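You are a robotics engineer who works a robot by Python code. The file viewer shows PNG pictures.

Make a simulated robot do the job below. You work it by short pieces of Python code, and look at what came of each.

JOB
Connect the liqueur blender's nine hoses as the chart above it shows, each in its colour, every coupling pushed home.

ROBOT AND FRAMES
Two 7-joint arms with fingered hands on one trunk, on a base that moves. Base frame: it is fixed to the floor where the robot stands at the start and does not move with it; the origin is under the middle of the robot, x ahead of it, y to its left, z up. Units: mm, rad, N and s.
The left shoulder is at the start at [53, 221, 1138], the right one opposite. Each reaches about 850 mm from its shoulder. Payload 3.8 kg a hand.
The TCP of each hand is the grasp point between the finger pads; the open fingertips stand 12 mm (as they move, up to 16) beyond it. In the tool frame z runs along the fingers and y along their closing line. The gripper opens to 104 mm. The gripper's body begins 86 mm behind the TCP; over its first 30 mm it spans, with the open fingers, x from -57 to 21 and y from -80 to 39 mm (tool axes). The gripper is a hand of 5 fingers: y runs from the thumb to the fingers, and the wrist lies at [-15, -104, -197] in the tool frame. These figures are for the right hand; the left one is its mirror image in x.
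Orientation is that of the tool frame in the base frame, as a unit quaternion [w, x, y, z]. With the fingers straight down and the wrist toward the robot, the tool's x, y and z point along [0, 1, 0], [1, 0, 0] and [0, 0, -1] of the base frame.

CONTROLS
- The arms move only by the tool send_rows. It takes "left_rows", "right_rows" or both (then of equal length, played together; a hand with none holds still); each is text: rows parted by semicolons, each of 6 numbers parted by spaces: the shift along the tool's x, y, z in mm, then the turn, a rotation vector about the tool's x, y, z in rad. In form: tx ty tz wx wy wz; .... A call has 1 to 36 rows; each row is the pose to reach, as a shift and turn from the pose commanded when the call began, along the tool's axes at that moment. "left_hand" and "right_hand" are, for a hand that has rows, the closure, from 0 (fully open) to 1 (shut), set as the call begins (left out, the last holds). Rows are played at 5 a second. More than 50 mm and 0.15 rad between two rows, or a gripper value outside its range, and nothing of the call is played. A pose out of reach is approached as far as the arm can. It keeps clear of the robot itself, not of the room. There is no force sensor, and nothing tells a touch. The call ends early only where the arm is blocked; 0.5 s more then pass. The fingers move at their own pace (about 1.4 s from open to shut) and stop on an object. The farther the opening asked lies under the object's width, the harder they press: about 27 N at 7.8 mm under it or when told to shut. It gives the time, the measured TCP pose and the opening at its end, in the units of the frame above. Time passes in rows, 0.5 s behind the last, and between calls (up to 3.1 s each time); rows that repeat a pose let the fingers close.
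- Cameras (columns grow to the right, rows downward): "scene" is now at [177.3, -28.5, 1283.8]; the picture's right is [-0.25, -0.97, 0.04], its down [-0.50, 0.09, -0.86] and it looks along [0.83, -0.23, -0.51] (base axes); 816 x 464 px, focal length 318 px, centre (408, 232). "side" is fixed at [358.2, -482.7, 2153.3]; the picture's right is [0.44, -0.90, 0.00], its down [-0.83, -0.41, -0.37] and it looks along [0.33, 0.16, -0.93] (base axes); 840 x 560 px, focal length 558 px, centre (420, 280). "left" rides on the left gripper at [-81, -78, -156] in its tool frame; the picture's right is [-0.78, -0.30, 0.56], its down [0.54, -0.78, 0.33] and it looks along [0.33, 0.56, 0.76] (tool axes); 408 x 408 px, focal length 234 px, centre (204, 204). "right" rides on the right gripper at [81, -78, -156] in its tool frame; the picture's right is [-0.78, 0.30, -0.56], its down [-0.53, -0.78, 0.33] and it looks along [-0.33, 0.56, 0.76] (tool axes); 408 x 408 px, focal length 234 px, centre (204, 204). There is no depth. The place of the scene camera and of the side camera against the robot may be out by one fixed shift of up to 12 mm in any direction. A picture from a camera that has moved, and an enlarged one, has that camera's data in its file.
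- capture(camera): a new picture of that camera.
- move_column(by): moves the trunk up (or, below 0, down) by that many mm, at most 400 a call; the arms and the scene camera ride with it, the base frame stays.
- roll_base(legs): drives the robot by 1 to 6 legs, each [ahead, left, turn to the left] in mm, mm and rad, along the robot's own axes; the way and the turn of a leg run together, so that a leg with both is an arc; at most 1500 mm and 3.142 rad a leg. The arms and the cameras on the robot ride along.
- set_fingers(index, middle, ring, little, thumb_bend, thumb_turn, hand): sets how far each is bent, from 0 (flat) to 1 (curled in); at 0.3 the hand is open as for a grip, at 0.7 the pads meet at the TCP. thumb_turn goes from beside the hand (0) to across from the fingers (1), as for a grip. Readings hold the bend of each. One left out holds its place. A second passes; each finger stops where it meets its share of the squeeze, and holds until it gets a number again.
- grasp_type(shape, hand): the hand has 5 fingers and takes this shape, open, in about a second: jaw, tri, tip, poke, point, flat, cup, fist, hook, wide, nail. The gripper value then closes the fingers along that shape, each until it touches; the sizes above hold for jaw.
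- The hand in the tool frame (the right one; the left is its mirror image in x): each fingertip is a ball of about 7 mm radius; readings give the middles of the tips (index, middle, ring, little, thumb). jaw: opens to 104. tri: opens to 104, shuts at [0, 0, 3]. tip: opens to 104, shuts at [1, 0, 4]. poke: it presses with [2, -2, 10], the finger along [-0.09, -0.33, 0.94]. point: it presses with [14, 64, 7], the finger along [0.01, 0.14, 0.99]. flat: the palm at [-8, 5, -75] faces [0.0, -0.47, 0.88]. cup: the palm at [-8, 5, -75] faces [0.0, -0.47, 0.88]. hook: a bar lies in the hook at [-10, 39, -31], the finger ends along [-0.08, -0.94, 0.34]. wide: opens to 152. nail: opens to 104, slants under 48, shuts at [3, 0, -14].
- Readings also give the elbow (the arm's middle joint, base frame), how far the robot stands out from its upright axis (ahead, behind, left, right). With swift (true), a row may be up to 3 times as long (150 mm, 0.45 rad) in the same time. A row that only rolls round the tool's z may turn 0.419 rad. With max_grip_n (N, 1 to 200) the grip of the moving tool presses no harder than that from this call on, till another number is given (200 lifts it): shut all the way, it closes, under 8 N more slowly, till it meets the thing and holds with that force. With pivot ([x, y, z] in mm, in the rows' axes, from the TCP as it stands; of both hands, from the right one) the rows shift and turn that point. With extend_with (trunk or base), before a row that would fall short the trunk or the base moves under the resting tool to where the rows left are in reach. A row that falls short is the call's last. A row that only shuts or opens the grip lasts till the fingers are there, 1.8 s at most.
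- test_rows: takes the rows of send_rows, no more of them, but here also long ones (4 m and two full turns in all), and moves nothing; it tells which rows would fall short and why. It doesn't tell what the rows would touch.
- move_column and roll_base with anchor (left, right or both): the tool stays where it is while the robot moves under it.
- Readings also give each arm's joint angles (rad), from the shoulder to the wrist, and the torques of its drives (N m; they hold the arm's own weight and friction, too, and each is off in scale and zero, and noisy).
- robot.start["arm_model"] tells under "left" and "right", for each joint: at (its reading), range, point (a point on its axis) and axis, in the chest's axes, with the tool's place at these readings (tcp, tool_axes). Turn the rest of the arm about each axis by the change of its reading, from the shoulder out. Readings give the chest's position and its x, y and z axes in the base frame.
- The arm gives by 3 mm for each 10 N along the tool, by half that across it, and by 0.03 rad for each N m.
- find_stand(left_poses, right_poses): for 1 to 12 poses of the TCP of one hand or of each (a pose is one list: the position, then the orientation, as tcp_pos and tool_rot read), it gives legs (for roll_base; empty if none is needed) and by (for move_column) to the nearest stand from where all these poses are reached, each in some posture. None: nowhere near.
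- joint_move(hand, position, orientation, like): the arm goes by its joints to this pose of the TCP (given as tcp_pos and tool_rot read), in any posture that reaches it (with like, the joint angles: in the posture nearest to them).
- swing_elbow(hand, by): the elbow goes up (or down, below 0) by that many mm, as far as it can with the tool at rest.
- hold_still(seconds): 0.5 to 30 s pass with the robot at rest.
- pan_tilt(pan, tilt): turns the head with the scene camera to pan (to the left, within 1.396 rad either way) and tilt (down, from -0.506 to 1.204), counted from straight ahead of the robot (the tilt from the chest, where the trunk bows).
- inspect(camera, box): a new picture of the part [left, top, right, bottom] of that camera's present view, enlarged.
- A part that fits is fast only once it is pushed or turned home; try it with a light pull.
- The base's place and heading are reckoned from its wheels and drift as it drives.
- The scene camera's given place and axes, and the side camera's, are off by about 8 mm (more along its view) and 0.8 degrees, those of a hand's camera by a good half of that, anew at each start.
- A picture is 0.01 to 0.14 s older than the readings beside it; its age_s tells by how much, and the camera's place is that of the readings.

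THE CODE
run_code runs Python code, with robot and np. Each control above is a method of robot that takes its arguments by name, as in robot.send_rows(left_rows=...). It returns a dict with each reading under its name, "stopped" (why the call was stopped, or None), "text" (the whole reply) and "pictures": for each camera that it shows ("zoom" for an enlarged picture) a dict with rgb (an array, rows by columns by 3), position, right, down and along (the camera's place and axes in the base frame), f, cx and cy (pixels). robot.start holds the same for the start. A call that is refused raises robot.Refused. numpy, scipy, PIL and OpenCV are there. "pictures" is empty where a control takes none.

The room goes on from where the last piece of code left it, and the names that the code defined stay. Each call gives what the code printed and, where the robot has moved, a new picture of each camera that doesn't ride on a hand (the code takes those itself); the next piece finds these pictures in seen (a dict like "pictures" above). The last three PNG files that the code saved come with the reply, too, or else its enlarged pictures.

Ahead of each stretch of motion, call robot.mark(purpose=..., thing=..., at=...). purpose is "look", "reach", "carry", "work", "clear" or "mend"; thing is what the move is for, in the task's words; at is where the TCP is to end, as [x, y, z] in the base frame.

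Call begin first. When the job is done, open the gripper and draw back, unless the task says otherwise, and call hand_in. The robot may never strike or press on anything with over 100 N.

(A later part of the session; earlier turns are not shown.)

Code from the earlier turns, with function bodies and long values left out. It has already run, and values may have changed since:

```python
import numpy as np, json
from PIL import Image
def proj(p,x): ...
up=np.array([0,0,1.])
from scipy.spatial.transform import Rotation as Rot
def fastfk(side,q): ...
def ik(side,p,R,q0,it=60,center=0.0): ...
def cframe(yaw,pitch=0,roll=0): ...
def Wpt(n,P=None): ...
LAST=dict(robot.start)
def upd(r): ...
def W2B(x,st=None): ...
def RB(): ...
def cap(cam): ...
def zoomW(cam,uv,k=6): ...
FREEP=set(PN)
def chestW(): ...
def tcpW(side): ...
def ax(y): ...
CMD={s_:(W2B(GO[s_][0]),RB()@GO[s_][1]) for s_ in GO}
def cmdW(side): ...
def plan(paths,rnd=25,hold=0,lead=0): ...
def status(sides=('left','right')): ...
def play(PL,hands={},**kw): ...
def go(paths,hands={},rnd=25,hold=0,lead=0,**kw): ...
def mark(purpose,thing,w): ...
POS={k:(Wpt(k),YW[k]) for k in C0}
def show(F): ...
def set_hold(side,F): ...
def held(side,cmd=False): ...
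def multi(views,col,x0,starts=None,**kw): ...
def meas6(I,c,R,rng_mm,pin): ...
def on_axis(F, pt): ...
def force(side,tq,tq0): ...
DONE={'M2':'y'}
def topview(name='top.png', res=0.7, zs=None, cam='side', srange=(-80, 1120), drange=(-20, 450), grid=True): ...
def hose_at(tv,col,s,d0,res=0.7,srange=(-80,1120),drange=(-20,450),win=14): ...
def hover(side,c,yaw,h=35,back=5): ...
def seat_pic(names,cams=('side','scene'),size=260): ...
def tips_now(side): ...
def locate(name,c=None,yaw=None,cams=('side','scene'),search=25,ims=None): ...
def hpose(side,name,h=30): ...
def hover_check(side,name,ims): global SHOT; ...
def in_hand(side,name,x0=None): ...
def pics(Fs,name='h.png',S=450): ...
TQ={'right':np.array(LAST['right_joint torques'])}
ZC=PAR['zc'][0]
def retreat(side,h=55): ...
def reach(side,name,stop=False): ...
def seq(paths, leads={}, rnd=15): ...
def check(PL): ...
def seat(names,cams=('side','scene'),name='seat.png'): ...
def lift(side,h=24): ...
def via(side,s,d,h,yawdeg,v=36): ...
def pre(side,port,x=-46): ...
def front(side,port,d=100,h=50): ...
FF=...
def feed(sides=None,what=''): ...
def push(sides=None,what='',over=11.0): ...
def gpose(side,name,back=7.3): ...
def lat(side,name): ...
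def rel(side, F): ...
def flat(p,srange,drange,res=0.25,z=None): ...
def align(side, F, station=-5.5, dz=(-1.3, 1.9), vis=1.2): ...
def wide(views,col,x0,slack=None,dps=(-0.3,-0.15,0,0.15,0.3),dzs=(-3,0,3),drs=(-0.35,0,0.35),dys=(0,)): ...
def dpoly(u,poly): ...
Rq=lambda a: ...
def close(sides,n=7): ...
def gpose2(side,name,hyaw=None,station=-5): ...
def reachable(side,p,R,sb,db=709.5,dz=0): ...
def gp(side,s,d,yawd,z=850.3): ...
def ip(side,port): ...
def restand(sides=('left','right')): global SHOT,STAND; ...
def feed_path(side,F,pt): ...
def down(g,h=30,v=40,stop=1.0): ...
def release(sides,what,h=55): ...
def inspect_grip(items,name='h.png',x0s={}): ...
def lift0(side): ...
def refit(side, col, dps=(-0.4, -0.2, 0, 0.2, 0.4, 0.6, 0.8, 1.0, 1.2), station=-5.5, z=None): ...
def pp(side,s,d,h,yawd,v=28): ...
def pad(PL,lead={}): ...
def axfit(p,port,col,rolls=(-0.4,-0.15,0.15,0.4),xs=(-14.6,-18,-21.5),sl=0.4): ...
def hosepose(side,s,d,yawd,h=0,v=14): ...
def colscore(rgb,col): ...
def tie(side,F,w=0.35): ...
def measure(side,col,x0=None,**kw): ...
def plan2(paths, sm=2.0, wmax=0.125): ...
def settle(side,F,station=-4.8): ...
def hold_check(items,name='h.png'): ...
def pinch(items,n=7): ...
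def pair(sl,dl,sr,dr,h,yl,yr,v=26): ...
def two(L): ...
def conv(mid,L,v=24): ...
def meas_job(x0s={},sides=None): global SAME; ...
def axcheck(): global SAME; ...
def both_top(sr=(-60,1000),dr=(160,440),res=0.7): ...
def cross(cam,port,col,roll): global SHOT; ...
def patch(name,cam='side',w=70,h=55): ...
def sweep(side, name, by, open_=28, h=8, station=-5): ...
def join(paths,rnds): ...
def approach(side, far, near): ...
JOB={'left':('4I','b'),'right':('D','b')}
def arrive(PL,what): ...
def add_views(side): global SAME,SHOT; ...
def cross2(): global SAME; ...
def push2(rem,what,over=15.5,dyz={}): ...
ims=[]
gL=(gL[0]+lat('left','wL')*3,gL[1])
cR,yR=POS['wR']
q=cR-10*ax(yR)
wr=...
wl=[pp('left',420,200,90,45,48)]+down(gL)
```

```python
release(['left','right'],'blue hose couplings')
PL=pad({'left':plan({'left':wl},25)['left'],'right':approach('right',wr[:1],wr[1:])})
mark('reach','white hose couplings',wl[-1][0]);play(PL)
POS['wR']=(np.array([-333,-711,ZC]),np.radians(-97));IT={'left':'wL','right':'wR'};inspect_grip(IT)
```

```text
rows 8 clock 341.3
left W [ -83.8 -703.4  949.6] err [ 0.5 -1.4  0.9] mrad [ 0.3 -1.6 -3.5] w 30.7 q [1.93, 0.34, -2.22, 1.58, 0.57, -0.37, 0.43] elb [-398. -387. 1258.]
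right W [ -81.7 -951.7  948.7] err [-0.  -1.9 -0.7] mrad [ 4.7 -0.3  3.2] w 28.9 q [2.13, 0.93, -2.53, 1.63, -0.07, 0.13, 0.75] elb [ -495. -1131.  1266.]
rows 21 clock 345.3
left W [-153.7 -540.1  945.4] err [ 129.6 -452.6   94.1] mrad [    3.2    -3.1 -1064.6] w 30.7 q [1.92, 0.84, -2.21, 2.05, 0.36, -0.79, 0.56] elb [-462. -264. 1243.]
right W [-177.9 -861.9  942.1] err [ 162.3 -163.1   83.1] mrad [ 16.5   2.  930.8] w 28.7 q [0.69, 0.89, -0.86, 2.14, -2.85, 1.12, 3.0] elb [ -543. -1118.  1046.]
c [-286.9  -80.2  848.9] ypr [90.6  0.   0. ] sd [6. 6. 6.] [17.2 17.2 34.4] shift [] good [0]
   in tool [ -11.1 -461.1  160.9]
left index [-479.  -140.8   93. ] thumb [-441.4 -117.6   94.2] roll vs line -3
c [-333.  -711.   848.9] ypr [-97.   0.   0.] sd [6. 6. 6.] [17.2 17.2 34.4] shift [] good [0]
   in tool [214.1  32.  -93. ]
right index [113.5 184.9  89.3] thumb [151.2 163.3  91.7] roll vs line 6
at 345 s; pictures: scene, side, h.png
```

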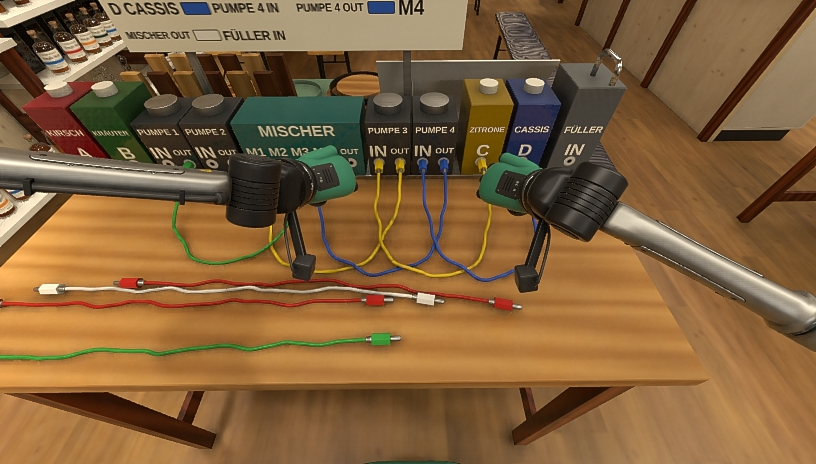

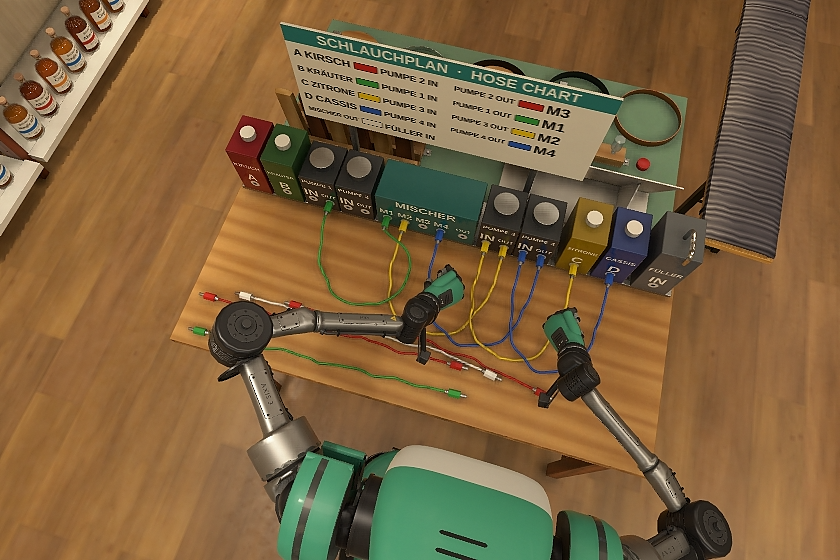

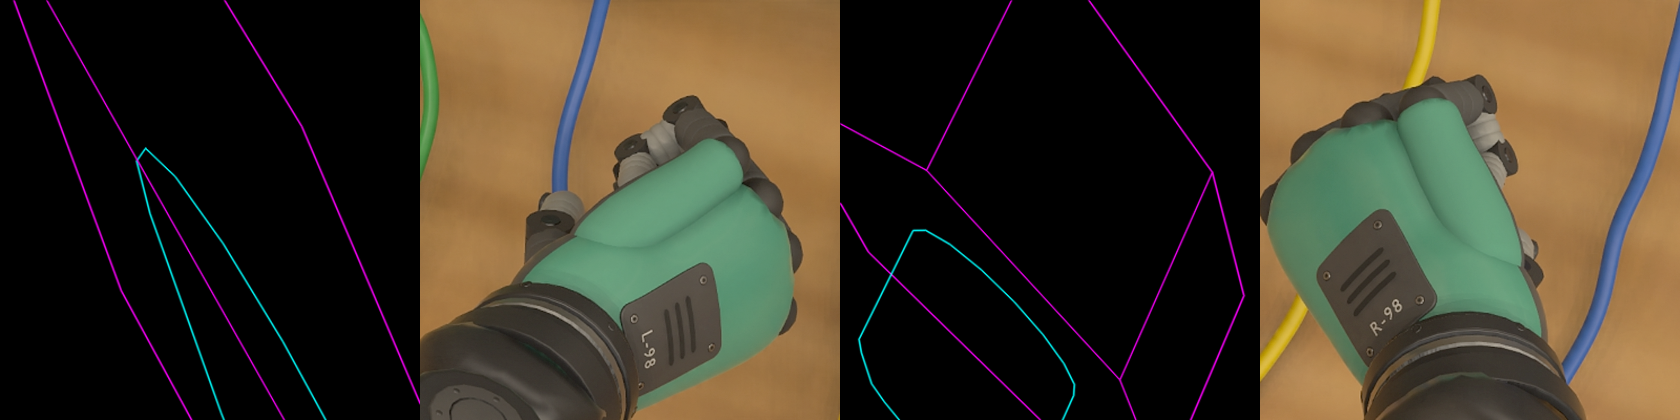

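```python
t=LAST['text'];print(t[:300]);print(t[-900:])
def hand_pts(side):
    m=1 if side=='right' else -1
    return np.array([[0,0,10],[0,50,-50],[-58*m,0,-60],[24*m,-68,-100],[81*m,-78,-156],[-15*m,-104,-197]])
def jpath(side,q0,q1,n=11):
    c,Rc=chestW()
    for a in np.linspace(0,1,n):
        x,R,pts,_=fastfk(side,q0+(q1-q0)*a);P=c+(x+hand_pts(side)@R.T)@Rc.T;print('%.1f'%a,'tcp',(c+Rc@x).round(),'cam',P[4].round(),'maxx %.0f minz %.0f'%(P[:,0].max(),P[:,2].min()),'elb',(c+Rc@pts[3]).round())
c,Rc=chestW();p,R,_=pp('right',760,290,110,-75)
q1,e=ik('right',Rc.T@(p-c),Rc.T@R,np.array([1.5,0.4,-1.9,2.0,0.6,-1.7,1.2]));print(q1,e)
jpath('right',np.array(LAST['right_joint angles']),q1)
```

```text
clock: 345.3
left_tcp_pos: [812.9, -323.2, 945.4]
left_tool_rot: [-0.154, 0.864, 0.298, 0.375]
left_width: 30.7
left_shape: tip
left_bend: [0.58, 0.93, 0.95, 0.96, 0.58, 1.0]
left_fingertips: [[-0.2, 21.6, 3.6], [7.7, -4.1, -48.0], [24.6, -7.4, -55.6], [36.1, -8.7, -61.4], [-2.1, -22.5, 2.5]]
left_j
 [0.59, 0.93, 0.95, 0.96, 0.59, 1.0]
right_fingertips: [[0.7, 21.4, 3.8], [-7.4, -3.6, -47.3], [-24.3, -6.7, -56.1], [-35.8, -8.3, -61.9], [0.2, -22.1, 3.2]]
right_joint angles: [0.688, 0.887, -0.86, 2.142, -2.852, 1.124, 3.002]
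right_joint torques: [11.49, 2.51, 7.55, 4.41, -0.73, -0.5, -0.07]
right_elbow: [524.5, -956.9, 1046.5]
right hand out of reach, approached as far as the arm can: row 5 (row 5: joint 5, 7 at its end (1 is at the shoulder); short by 17.0 mm and 0.07 rad)
left joints allow a turn about the tool's z of: [3.665, -3.142]
right joints allow a turn about the tool's z of: [0.0, -5.236]
trunk travel left (down, up): [-277.0, 179.0]
robot x, y, heading: [291.0, -555.9, 0.164]
stands out: [578.0, 383.0, 497.0, 509.0]
chest position: [283.7, -558.1, 1206.4]
chest axes: [[0.9831, 0.162, -0.085], [-0.1625, 0.9867, 0.0004], [0.084, 0.0134, 0.9964]]
head pan, tilt: [0.002, 0.78]
[ 1.6  0.3 -1.8  2.1  0.7 -2.   1.1] 0.00046002372798152456
0.0 tcp [-179. -861.  944.] cam [-360. -821.  995.] maxx -174 minz 937 elb [ -545. -1118.  1048.]
0.1 tcp [-209. -731.  955.] cam [-385. -782. 1013.] maxx -203 minz 948 elb [ -524. -1105.  1049.]
0.2 tcp [-255. -629. 1005.] cam [-406. -744. 1038.] maxx -242 minz 998 elb [ -503. -1091.  1054.]
0.3 tcp [-292. -566. 1075.] cam [-422. -708. 1067.] maxx -271 minz 1067 elb [ -483. -1077.  1063.]
0.4 tcp [-300. -538. 1140.] cam [-432. -672. 1099.] maxx -276 minz 1099 elb [ -463. -1062.  1074.]
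0.5 tcp [-278. -531. 1173.] cam [-431. -639. 1127.] maxx -260 minz 1122 elb [ -445. -1047.  1088.]
0.6 tcp [-241. -537. 1162.] cam [-419. -607. 1142.] maxx -235 minz 1124 elb [ -429. -1032.  1105.]
0.7 tcp [-212. -557. 1109.] cam [-401. -581. 1133.] maxx -205 minz 1103 elb [ -415. -1016.  1125.]
0.8 tcp [-209. -600. 1036.] cam [-388. -568. 1099.] maxx -203 minz 1028 elb [ -404. -1001.  1146.]
0.9 tcp [-238. -671.  977.] cam [-389. -578. 1051.] maxx -216 minz 968 elb [-395. -985. 1169.]
1.0 tcp [-290. -758.  961.] cam [-407. -613. 1010.] maxx -250 minz 954 elb [-389. -969. 1193.]
at 345 s; pictures: none, as the robot has not moved
```

```python
print(PL['left'][4][0],tcpW('left')[0],PL['right'][4][0],tcpW('right')[0])
CMD['left']=(W2B(PL['left'][4][0]),RB()@PL['left'][4][1])
_play=play
def play(PL,hands={},**kw):
    r=_play(PL,hands,**kw)
    if 'out of reach' in r['text'] or r['stopped']:
        print('!!',[l for l in r['text'].split('\n') if 'out of reach' in l]);raise RuntimeError('fell short')
    return r
PLl=plan({'left':[pp('left',330,225,85,58,48)]+down(gL)},25)
if check(PLl):
    mark('reach','white hose coupling',gL[0]);play(PLl);inspect_grip({'left':'wL'})
```

```text
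[-153.2 -537.1  944.2] [-153.7 -540.1  945.4] [-189.9 -846.   940.8] [-177.9 -861.9  942.1]
17 rows: every row is in reach
rows 17 clock 349.2
left W [-283.6  -87.8  852.9] err [-0.3 -0.3  1.6] mrad [-2.4  1.2 -3.9] w 30.7 q [1.6, 1.57, -2.11, 1.82, 0.18, -0.9, 0.78] elb [-648. -172. 1189.]
c [-287.8  -80.1  849.4] ypr [90.2 -0.  -0.3] sd [0.3 0.9 0.2] [0.3 0.2 0.6] shift [] good [71]
   in tool [ 2.6 -4.   8.2]
left index [ -5.1 -25.7  -0.1] thumb [-7.4 18.4  1.2] roll vs line -2
at 349 s; pictures: scene, side, h.png
```

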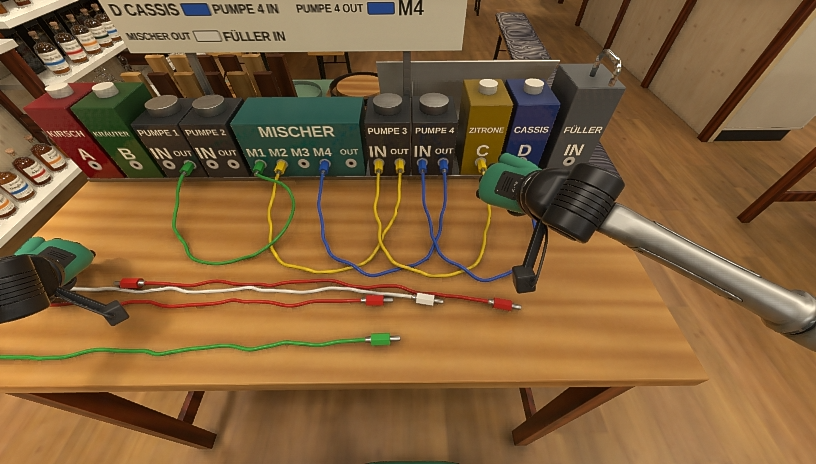

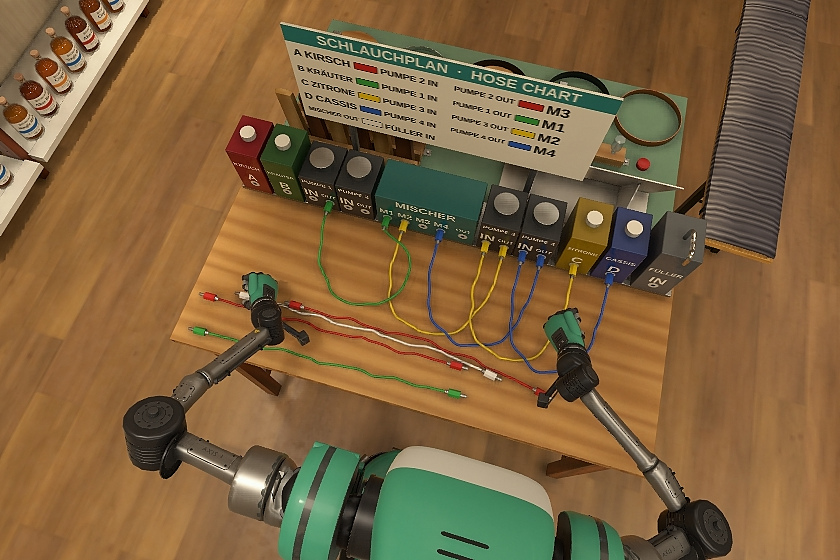

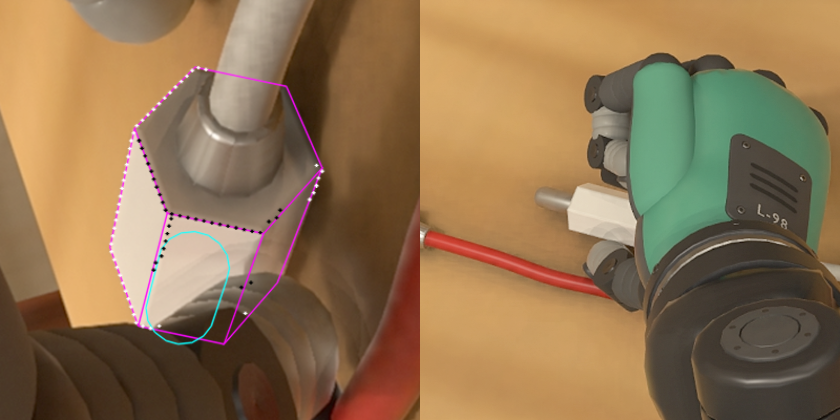

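```python
c,Rc=chestW();q0=np.array(LAST['right_joint angles'])
def dev(q1):
    X=np.array([c+Rc@fastfk('right',q0+(q1-q0)*a)[0] for a in np.linspace(0,1,31)]);u=X[-1]-X[0];t=np.clip((X-X[0])@u/(u@u),0,1);return np.linalg.norm(X-X[0]-t[:,None]*u,axis=1).max(),X[:,2].min()
for tgt in[(701,315,70,-92),(701,300,100,-85),(690,290,130,-75),(660,280,150,-70),(700,280,120,-55),(640,270,170,-55),(720,270,100,-40),(800,220,100,-36)]:
    p,R,_=pp('right',*tgt)
    for qs in([1.5,0.3,-2.0,2.0,0.7,-1.8,1.4],[0.9,0.5,-1.1,2.0,0.1,-1.5,0.4]):
        q1,e=ik('right',Rc.T@(p-c),Rc.T@R,np.array(qs));print(tgt,q1.round(2).tolist(),'%.4f'%e,np.round(dev(q1)))
```

```text
(701, 315, 70, -92) [1.7, -0.06, -1.99, 1.7, 1.06, -1.99, 1.48] 0.0009 [319. 907.]
(701, 315, 70, -92) [0.33, -0.27, -0.89, 1.7, -1.06, -1.99, 0.14] 0.0009 [279. 921.]
(701, 300, 100, -85) [1.73, 0.01, -1.92, 1.79, 0.97, -1.99, 1.35] 0.0009 [306. 940.]
(701, 300, 100, -85) [0.4, -0.23, -0.91, 1.78, -0.97, -1.99, 0.03] 0.0010 [268. 941.]
(690, 290, 130, -75) [1.73, 0.07, -1.84, 1.88, 0.85, -1.97, 1.17] 0.0000 [288. 942.]
(690, 290, 130, -75) [0.49, -0.18, -0.96, 1.87, -0.83, -1.99, -0.07] 0.0034 [252. 942.]
(660, 280, 150, -70) [1.77, 0.02, -1.8, 1.82, 0.85, -1.93, 1.08] 0.0001 [269. 943.]
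(660, 280, 150, -70) [0.6, -0.21, -0.99, 1.82, -0.72, -1.99, -0.07] 0.0272 [236. 942.]
(700, 280, 120, -55) [1.79, 0.24, -1.93, 2.1, 0.67, -1.72, 1.02] 0.0000 [291. 943.]
(700, 280, 120, -55) [0.97, 0.29, -1.32, 2.1, -0.04, -1.95, 0.31] 0.0000 [253. 942.]
(640, 270, 170, -55) [1.82, 0.08, -1.79, 1.92, 0.79, -1.77, 0.91] 0.0003 [252. 944.]
(640, 270, 170, -55) [1.11, 0.06, -1.29, 1.92, 0.04, -1.99, 0.3] 0.0527 [227. 944.]
(720, 270, 100, -40) [1.86, 0.42, -2.08, 2.24, 0.48, -1.44, 0.93] 0.0002 [289. 943.]
(720, 270, 100, -40) [0.92, 0.53, -1.31, 2.24, 0.01, -1.64, 0.19] 0.0000 [242. 941.]
(800, 220, 100, -36) [1.96, 0.73, -2.23, 2.26, 0.36, -1.12, 0.77] 0.0000 [282. 941.]
(800, 220, 100, -36) [0.9, 0.84, -1.16, 2.26, 0.19, -1.3, 0.08] 0.0000 [234. 939.]
at 349 s; pictures: none, as the robot has not moved
```

```python
res=[]
for s_ in(740,790,840):
  for d_ in(190,230):
    for h_ in(100,150):
      for y_ in(-5,-20,-35):
        p,R,_=pp('right',s_,d_,h_,y_)
        for qs in([1.9,0.6,-2.2,2.0,0.4,-0.6,0.5],[1.2,0.7,-1.5,2.0,0.3,-0.8,0.]):
            q1,e=ik('right',Rc.T@(p-c),Rc.T@R,np.array(qs))
            if e<2e-3 and q1[5]<-0.45: res.append((dev(q1)[0],(s_,d_,h_,y_),q1))
res.sort(key=lambda r:r[0])
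for r in res[:14]: print(round(r[0]),r[1],r[2].round(2).tolist())
jpath('right',q0,res[0][2])
```

```text
162 (740, 190, 150, -5) [1.45, 0.93, -1.52, 2.14, 0.75, -0.75, -0.28]
166 (740, 230, 150, -5) [1.4, 0.99, -1.5, 2.29, 0.67, -0.81, -0.21]
168 (790, 230, 150, -5) [1.43, 1.17, -1.52, 2.32, 0.78, -0.69, -0.33]
170 (740, 190, 100, -5) [1.34, 0.91, -1.56, 2.1, 0.59, -0.68, -0.23]
170 (790, 190, 150, -5) [1.47, 1.09, -1.55, 2.17, 0.87, -0.65, -0.42]
171 (740, 230, 100, -5) [1.29, 0.97, -1.54, 2.24, 0.5, -0.75, -0.15]
173 (790, 230, 100, -5) [1.31, 1.15, -1.56, 2.27, 0.58, -0.62, -0.26]
175 (840, 230, 150, -5) [1.46, 1.34, -1.56, 2.32, 0.95, -0.57, -0.53]
176 (790, 190, 100, -5) [1.37, 1.07, -1.59, 2.13, 0.69, -0.57, -0.34]
179 (840, 230, 100, -5) [1.35, 1.31, -1.61, 2.28, 0.73, -0.49, -0.42]
183 (840, 190, 150, -5) [1.52, 1.24, -1.59, 2.18, 1.04, -0.55, -0.61]
189 (740, 190, 150, -20) [1.34, 0.81, -1.43, 2.16, 0.51, -1.07, 0.0]
189 (840, 190, 100, -5) [1.42, 1.21, -1.65, 2.13, 0.85, -0.46, -0.51]
194 (790, 190, 150, -20) [1.35, 0.99, -1.43, 2.22, 0.57, -0.95, -0.05]
0.0 tcp [-177. -858.  944.] cam [-358. -818.  994.] maxx -171 minz 937 elb [ -540. -1116.  1050.]
0.1 tcp [-202. -784.  938.] cam [-379. -818. 1005.] maxx -196 minz 931 elb [ -530. -1116.  1060.]
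0.2 tcp [-233. -719.  956.] cam [-389. -816. 1015.] maxx -227 minz 948 elb [ -521. -1116.  1070.]
0.3 tcp [-259. -668.  993.] cam [-390. -806. 1023.] maxx -253 minz 986 elb [ -513. -1117.  1080.]
0.4 tcp [-270. -637. 1041.] cam [-387. -789. 1033.] maxx -264 minz 1033 elb [ -506. -1117.  1091.]
0.5 tcp [-261. -625. 1085.] cam [-379. -771. 1045.] maxx -254 minz 1045 elb [ -499. -1118.  1103.]
0.6 tcp [-234. -631. 1113.] cam [-368. -756. 1055.] maxx -227 minz 1055 elb [ -493. -1118.  1115.]
0.7 tcp [-202. -649. 1114.] cam [-356. -751. 1060.] maxx -194 minz 1060 elb [ -488. -1119.  1127.]
0.8 tcp [-177. -677. 1090.] cam [-349. -757. 1057.] maxx -169 minz 1057 elb [ -484. -1120.  1140.]
0.9 tcp [-172. -708. 1048.] cam [-352. -774. 1051.] maxx -164 minz 1043 elb [ -481. -1120.  1152.]
1.0 tcp [-192. -739. 1001.] cam [-368. -800. 1050.] maxx -185 minz 994 elb [ -479. -1121.  1165.]
at 349 s; pictures: none, as the robot has not moved
```

```python
def quat(R): x,y,z,w=Rot.from_matrix(R).as_quat();return [float(w),float(x),float(y),float(z)]
def jmove(side,p,R,like):
    r=upd(robot.joint_move(hand=side,position=[float(v) for v in W2B(p)],orientation=quat(RB()@R),like=[float(v) for v in like]));CMD[side]=(W2B(p),RB()@R);status([side]);return r
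p,R,_=pp('right',*res[1][1]);mark('mend','right wrist posture, on the way to the white hose',p)
r=jmove('right',p,R,res[1][2]);print(LAST['clock']);status(['left'])
wr=[pp('right',712,285,80,-62,45)]+wr[1:];PLr={'right':approach('right',wr[:1],wr[1:])};check(PLr)
```

```text
right W [-231.8 -739.3  999.8] err [ 0.5 -0.1 -1.2] mrad [1.5 3.7 3.3] w 28.7 q [1.39, 0.99, -1.47, 2.29, 0.69, -0.82, -0.23] elb [ -496. -1132.  1152.]
353.7
left W [-283.8  -87.2  854. ] err [-0.5  0.3  2.7] mrad [-2.4  1.2 -3.9] w 30.7 q [1.6, 1.58, -2.11, 1.83, 0.19, -0.9, 0.77] elb [-650. -172. 1184.]
22 rows: every row is in reach
at 354 s; pictures: scene, side
```

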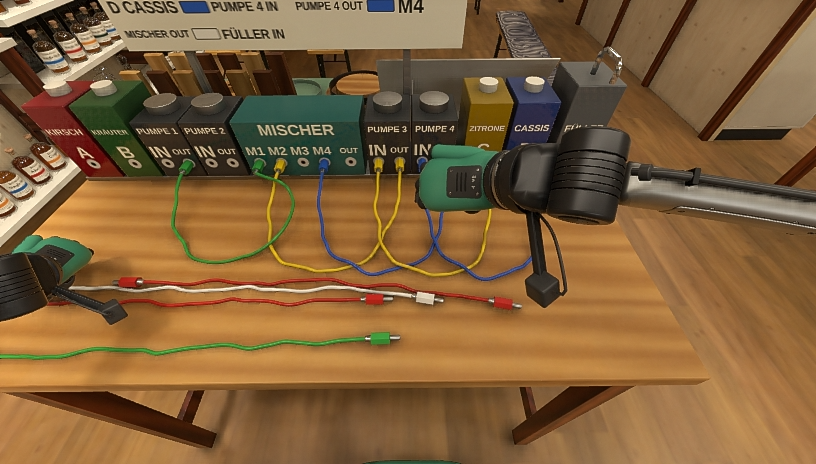

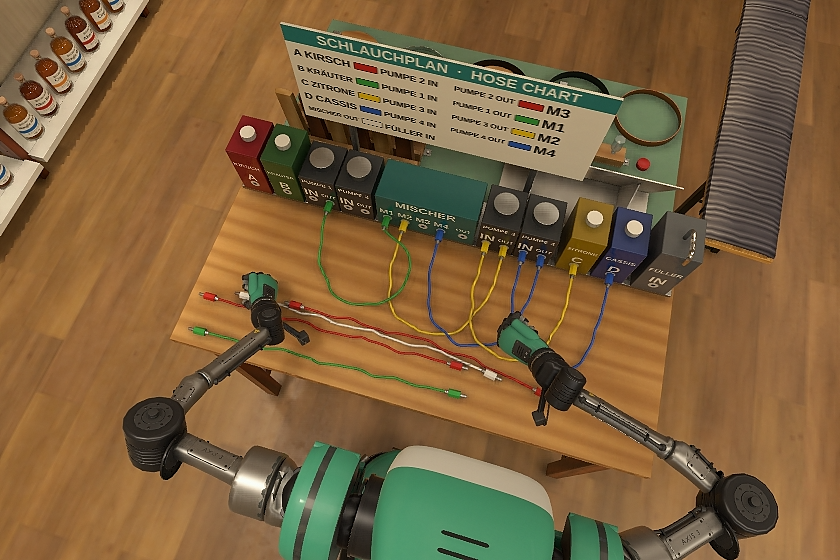

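```python
mark('reach','white hose coupling',wr[-1][0]);play(PLr);inspect_grip(IT)
```

```text
rows 22 clock 358.6
right W [-338.7 -698.8  858.4] err [ 1.5 -0.1 -0.6] mrad [-3.1 -3.8  1.3] w 29.0 q [1.5, -0.08, -2.03, 1.68, 0.88, -2.01, 1.52] elb [-390. -856. 1146.]
c [-288.3  -80.1  848.7] ypr [90.4 -0.  -0.1] sd [0.3 0.8 0.2] [0.4 0.2 0.5] shift [] good [75]
   in tool [ 1.1 -3.9  8.8]
left index [ -4.7 -25.6   1.4] thumb [-6.8 18.5  2.8] roll vs line -2
c [-332.6 -714.2  846.7] ypr [-108.8    0.1    3.5] sd [0.6 1.5 0.4] [0.8 0.3 0.5] shift [] good [68]
   in tool [-1.9  6.5 19. ]
right index [-17.2  10.2   7.8] thumb [ -3.3 -30.9  10.2] roll vs line 7
at 359 s; pictures: scene, side, h.png
```

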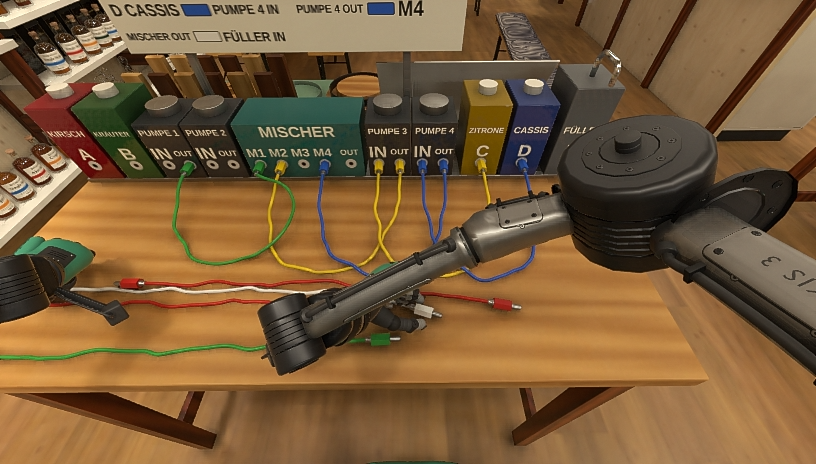

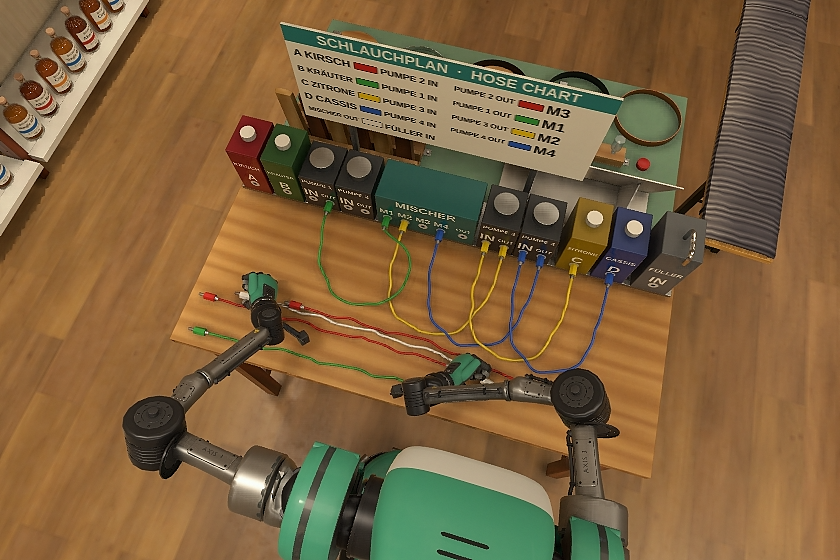

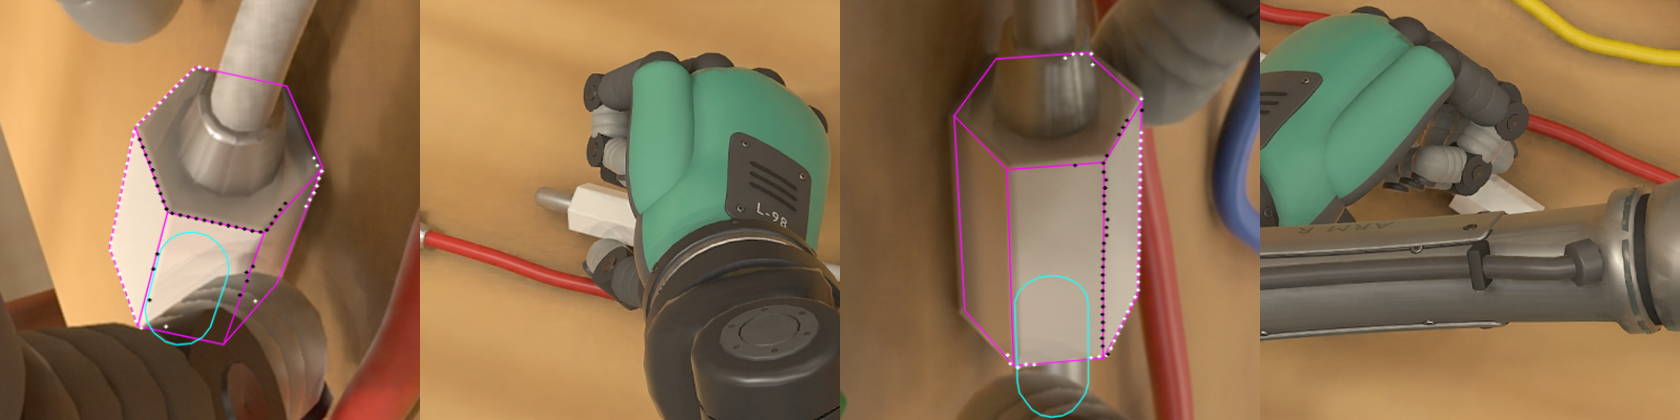

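```python
sc=zoomW('scene',proj(cap('scene'),np.array([-333,-712,ZC])),8)
G=multi([FF['right']['z'],sc],'w',np.r_[-333,-711,ZC,np.radians(-108),0,0],starts=[(0,0,0),(0.06,0,0)],slack=[1,1.0],pins=[True,True],prior=np.array([6,6,1.0,.3,.03,.05]));show(G);rel('right',G)
Image.fromarray(np.hstack(G['ims'])).save('h.png');POS['wR']=(np.r_[G['c'][:2],ZC],G['x'][3])
for hy in(-104,-100,-97,-94):
    g=gpose2('right','wR',np.radians(hy),-4.5);PLr=plan({'right':[(g[0]+up*9,g[1],6),(g[0]+up*1,g[1],6)]},3);print(hy,end=' ')
    if check(PLr): break
```

```text
c [-334.4 -709.3  847.9] ypr [-108.7   -0.1    2.2] sd [0.3 0.8 0.2] [0.2 0.2 0.2] shift [-1.2 -1.4] good [67, 149]
right index [-13.2  13.5   6.6] thumb [  0.7 -27.6   9.1] roll vs line 6
-104 15 rows: every row is in reach
at 359 s; pictures: scene, side, h.png
```

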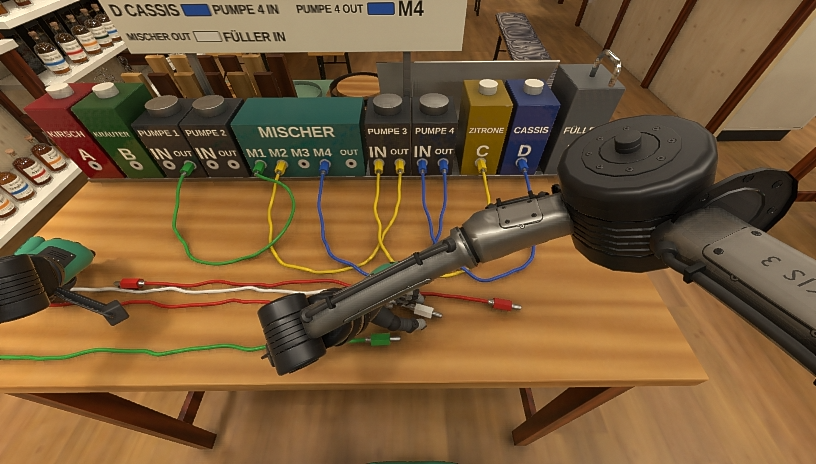

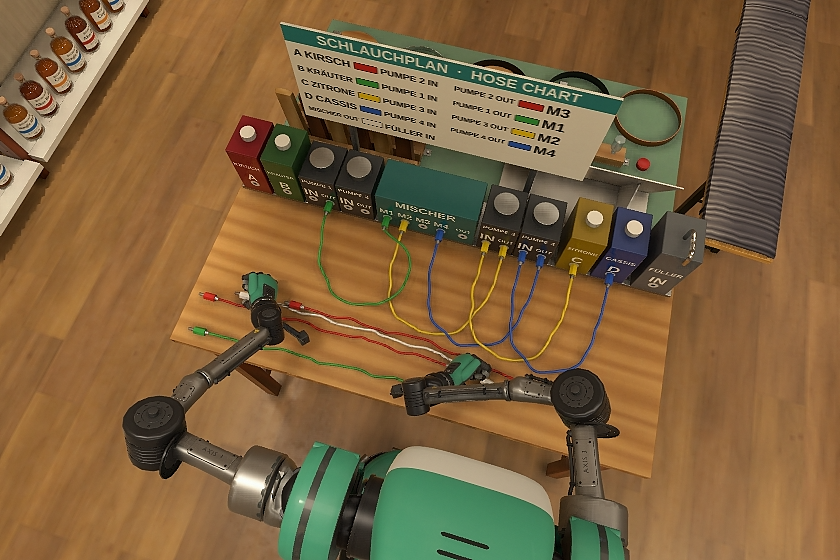

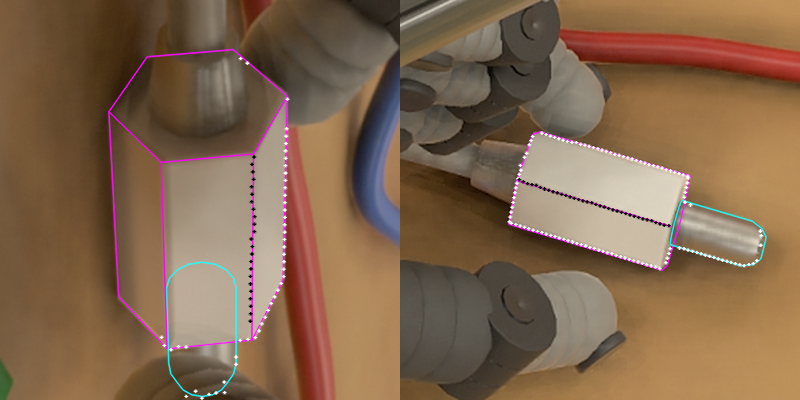

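```python
POS['wR']=(np.array([-333.8,-710,ZC]),np.radians(-108.7));g=gpose2('right','wR',np.radians(-102),-4.5)
PLr=plan2({'right':[(g[0]+up*8,g[1],8),(g[0]+up*1,g[1],6)]},sm=1.0,wmax=0.08)
mark('reach','white hose coupling',g[0]);play(PLr);inspect_grip(IT)
```

```text
rows 5 clock 359.8
right W [-330.  -703.4  851.3] err [1.3 0.2 0.3] mrad [ 1.  -3.5 -5. ] w 28.7 q [1.51, -0.12, -2.03, 1.52, 1.03, -2.01, 1.6] elb [-390. -845. 1150.]
c [-285.6  -75.2  848. ] ypr [89.7  0.1 -1.7] sd [0.4 1.  0.3] [0.4 0.2 0.5] shift [] good [77]
   in tool [ 3.7 -1.3 12.8]
left index [ -9.1 -23.2   2.3] thumb [-11.7  20.9   3.7] roll vs line -3
c [-333.9 -710.7  848.3] ypr [-109.     0.     1.1] sd [0.7 3.9 0.8] [1.1 0.3 0.7] shift [] good [53]
   in tool [-3.1 -2.1  8. ]
right index [-8.4 22.7 -0.9] thumb [ -3.4 -20.4   1.6] roll vs line 4
at 360 s; pictures: scene, side, h.png
```

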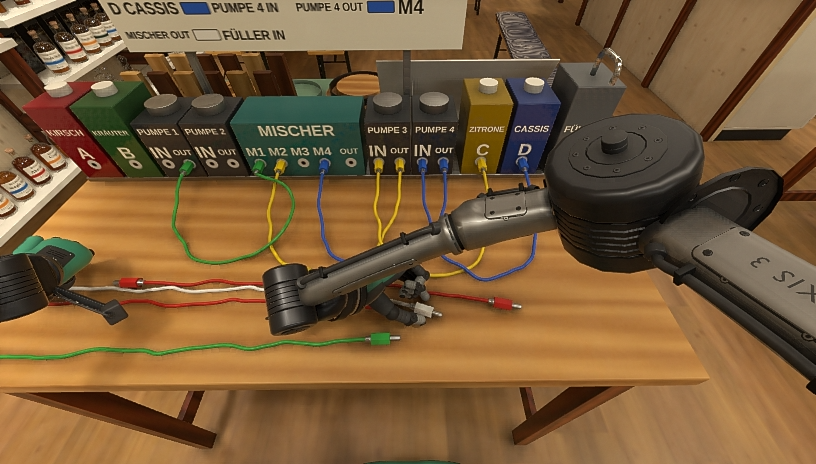

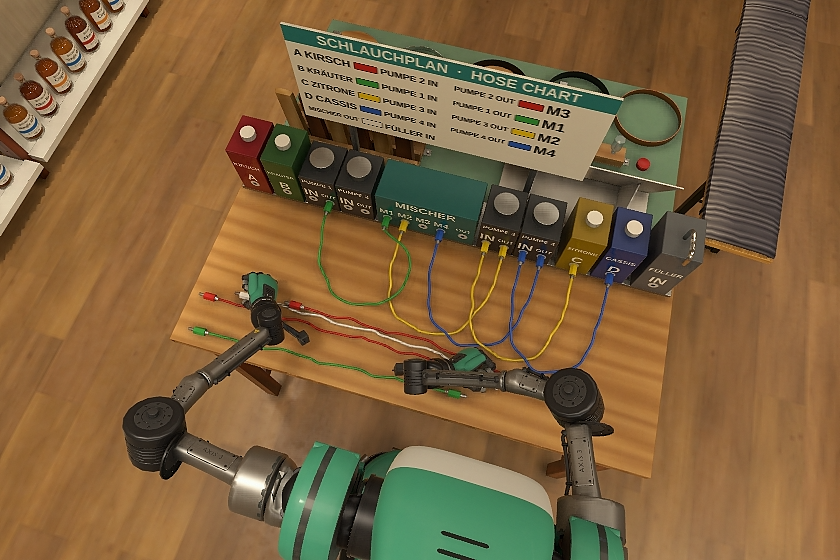

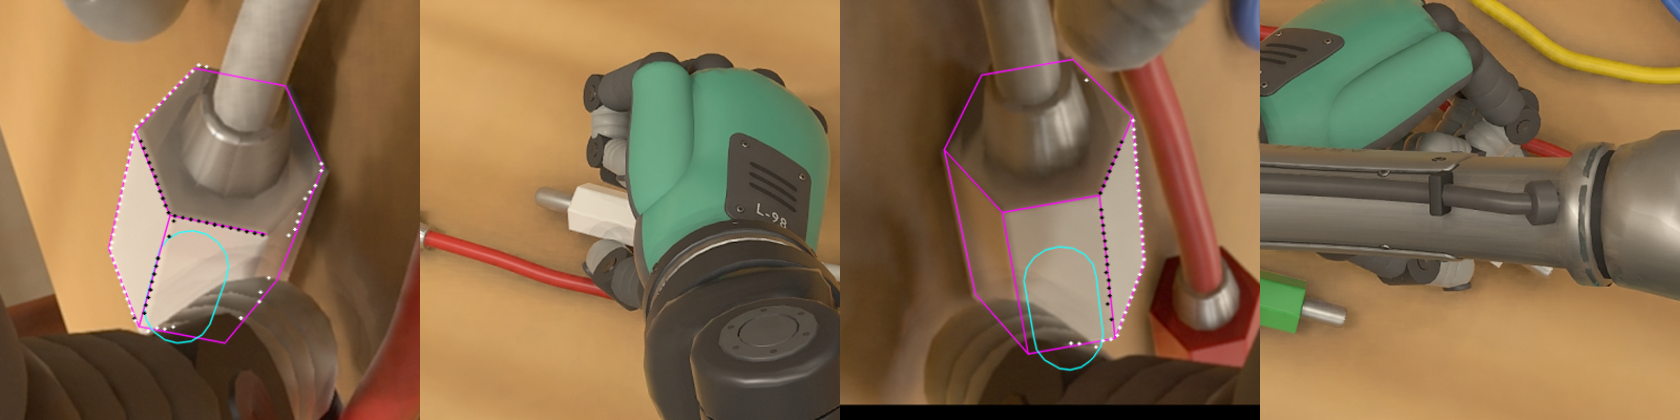

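```python
FF['left']['c']=np.array([-287.9,-80.4,848.9]);FF['right']['c']=np.array([-333.9,-710.2,848.4])
_colscore4=colscore
def colscore(rgb,col):
    if col=='w':
        x=rgb.astype('f4')+3;return np.clip((x[...,2]/x[...,0]-0.46)/0.14,0,1)*np.clip((x[...,1]-18)/20,0,1)
    return _colscore4(rgb,col)
SAME=True
try: pinch(IT)
finally: SAME=False
for s in IT:
    z=FF[s]['z']['rgb'];print(s,[z[v-2:v+3,u-2:u+3].reshape(-1,3).mean(0).round().tolist() for u,v in[(204,204),(150,220),(260,220),(204,120),(60,204),(350,204)]])
```

```text
left trim [-2.4  0.2 -3.3]
right trim [-0.9  0.  -1.2]
rows 7 clock 361.6
left W [-284.1  -87.8  851.5] err [ 1.6 -0.5  3.5] mrad [-1.4 -2.8 -5.7] w 13.2 q [1.59, 1.58, -2.11, 1.83, 0.17, -0.9, 0.79] elb [-650. -170. 1185.]
right W [-331.2 -704.8  850.8] err [ 1.1 -1.3  1. ] mrad [-2.4 -8.1 -2.6] w 14.3 q [1.5, -0.12, -2.04, 1.51, 1.03, -2.02, 1.6] elb [-390. -843. 1148.]
left [0.0, 14.2, 3.5] [0.8, -13.7, 2.6]
right [0.0, 14.0, 3.8] [-0.4, -13.8, 2.3]
c [-283.9  -78.9  849.4] ypr [87.5  0.2 -6.5] sd [0.4 0.8 0.2] [0.4 0.2 0.7] shift [] good [73]
left index [ -5.7 -14.2  -0.8] thumb [-7.1 13.6  1.6] roll vs line -11
c [-331.5 -717.2  849.9] ypr [-97.3  -3.8   8.4] sd [0.4 1.8 0.3] [0.6 0.3 1. ] shift [] good [40]
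right index [-8.1 12.4 -2.7] thumb [-11.5 -15.1  -0.6] roll vs line 13
left [[103.0, 89.0, 74.0], [211.0, 161.0, 108.0], [71.0, 43.0, 25.0], [65.0, 44.0, 23.0], [54.0, 33.0, 16.0], [65.0, 37.0, 15.0]]
right [[58.0, 45.0, 30.0], [79.0, 50.0, 25.0], [152.0, 125.0, 99.0], [94.0, 69.0, 42.0], [73.0, 51.0, 33.0], [30.0, 19.0, 9.0]]
at 362 s; pictures: scene, side, h.png
```

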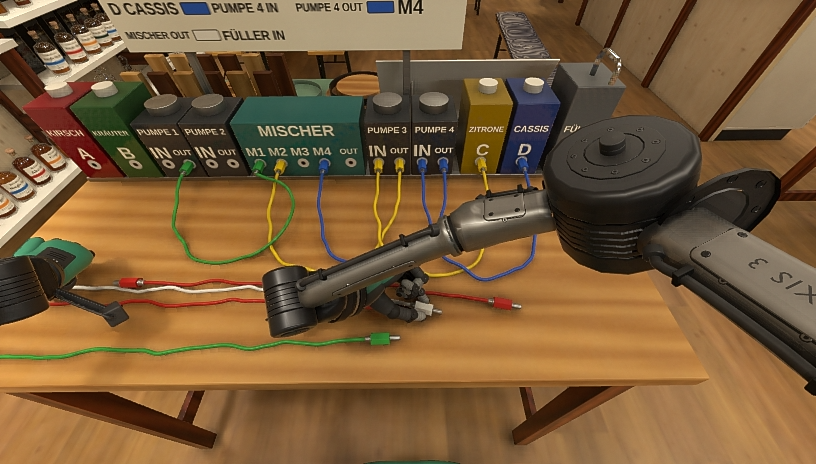

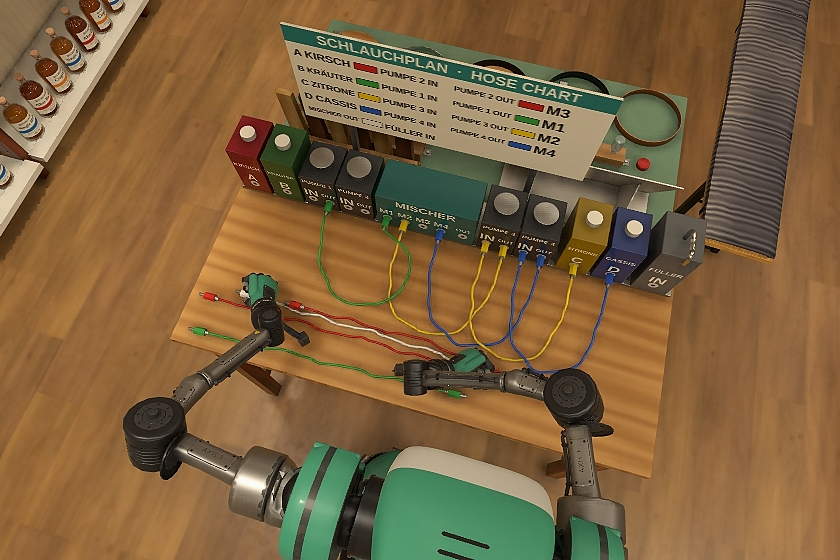

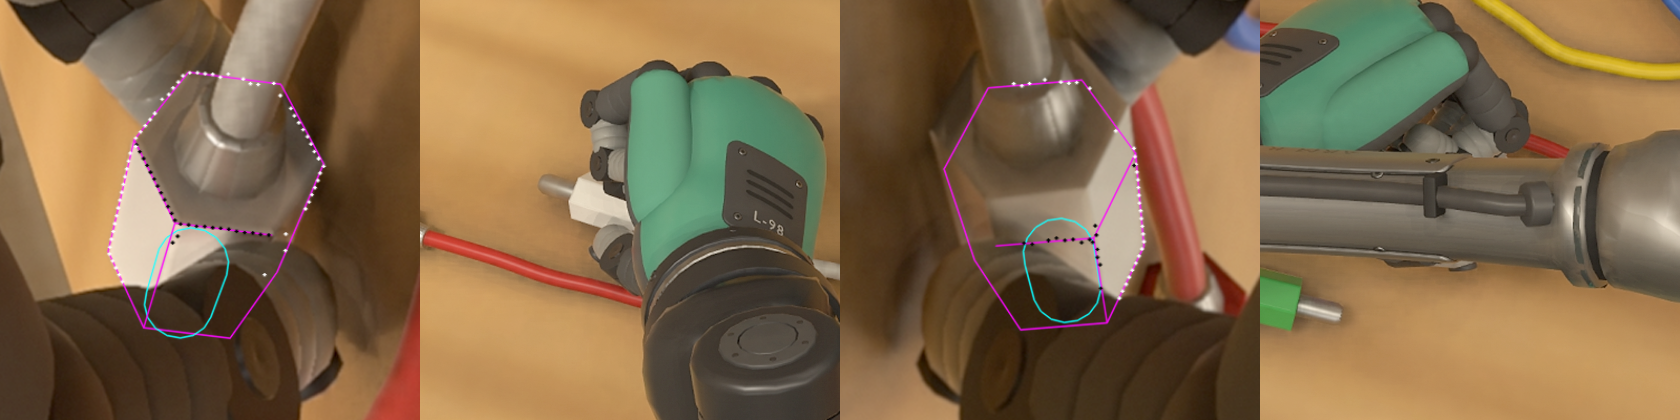

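```python
_colscore5=colscore
def colscore(rgb,col):
    if col=='w' and SAME: return np.ones(rgb.shape[:2],'f4')
    return _colscore5(rgb,col)
def nominal(side,station=-5.0):
    t,R=tcpW(side);m=np.mean([t+R@np.array(LAST[side+'_fingertips'][i]) for i in(0,4)],0)+up*0.5;a=np.cross(R[:,1],up);a*=np.sign(a@R[:,2]);yaw=np.arctan2(a[1],a[0])
    Q=cframe(yaw);set_hold(side,dict(c=m-station*Q[:,0],R=Q))
nominal('right');nominal('left',-6)
JOB={'left':('MO','w'),'right':('F','w')};print(held('left'),held('right'))
W_=[(lift0('left'),lift0('right')),pair(85,287,710,326,38,90,-96,16),pair(110,282,734,305,74,86,-84,22)]
PL=plan2(two(W_))
if check(PL):
    mark('carry','white hose',pre('left','MO')[0]);play(PL);SAME=True
    try: hold_check(IT)
    finally: SAME=False
    for s in JOB: print(s,LAST[s+'_fingertips'][0],LAST[s+'_fingertips'][4])
```

```text
[-283.9  -79.3  850.2    1.6   -0.     0. ] [-332.7 -712.1  849.4   -1.8   -0.     0. ]
span 626; span 624; 7 rows: every row is in reach
rows 7 clock 363.4
left W [-283.8 -120.   924.7] err [-1.  -1.5  0.5] mrad [ 1.1 -0.5 -1.1] w 10.7 q [1.65, 1.72, -1.96, 2.03, 0.3, -0.97, 0.51] elb [-690. -172. 1193.]
right W [-307.2 -726.2  925.5] err [-1.5  0.5  1.2] mrad [2.7 3.6 1.8] w 12.7 q [1.76, 0.05, -2.03, 1.87, 0.99, -1.9, 1.42] elb [-380. -893. 1223.]
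c [-285.  -115.5  924. ] ypr [ 87.9   9.8 -11.8] sd [0.3 0.7 0.2] [0.4 0.3 0.5] shift [] good [93]
left index [ -2.8 -14.8  -3.8] thumb [-2.7 13.6 -0.7] roll vs line -18
c [-307.7 -730.9  922.1] ypr [-86.8   6.3   8.7] sd [0.3 0.6 0.2] [0.3 0.2 0.4] shift [] good [90]
right index [-3.  14.6 -0.9] thumb [ -1.6 -14.2   1.4] roll vs line 13
left [-1.3, 13.5, 5.1] [-0.8, -14.9, 2.8]
right [1.2, 13.9, 4.5] [0.6, -15.0, 3.6]
at 363 s; pictures: scene, side, h.png
```

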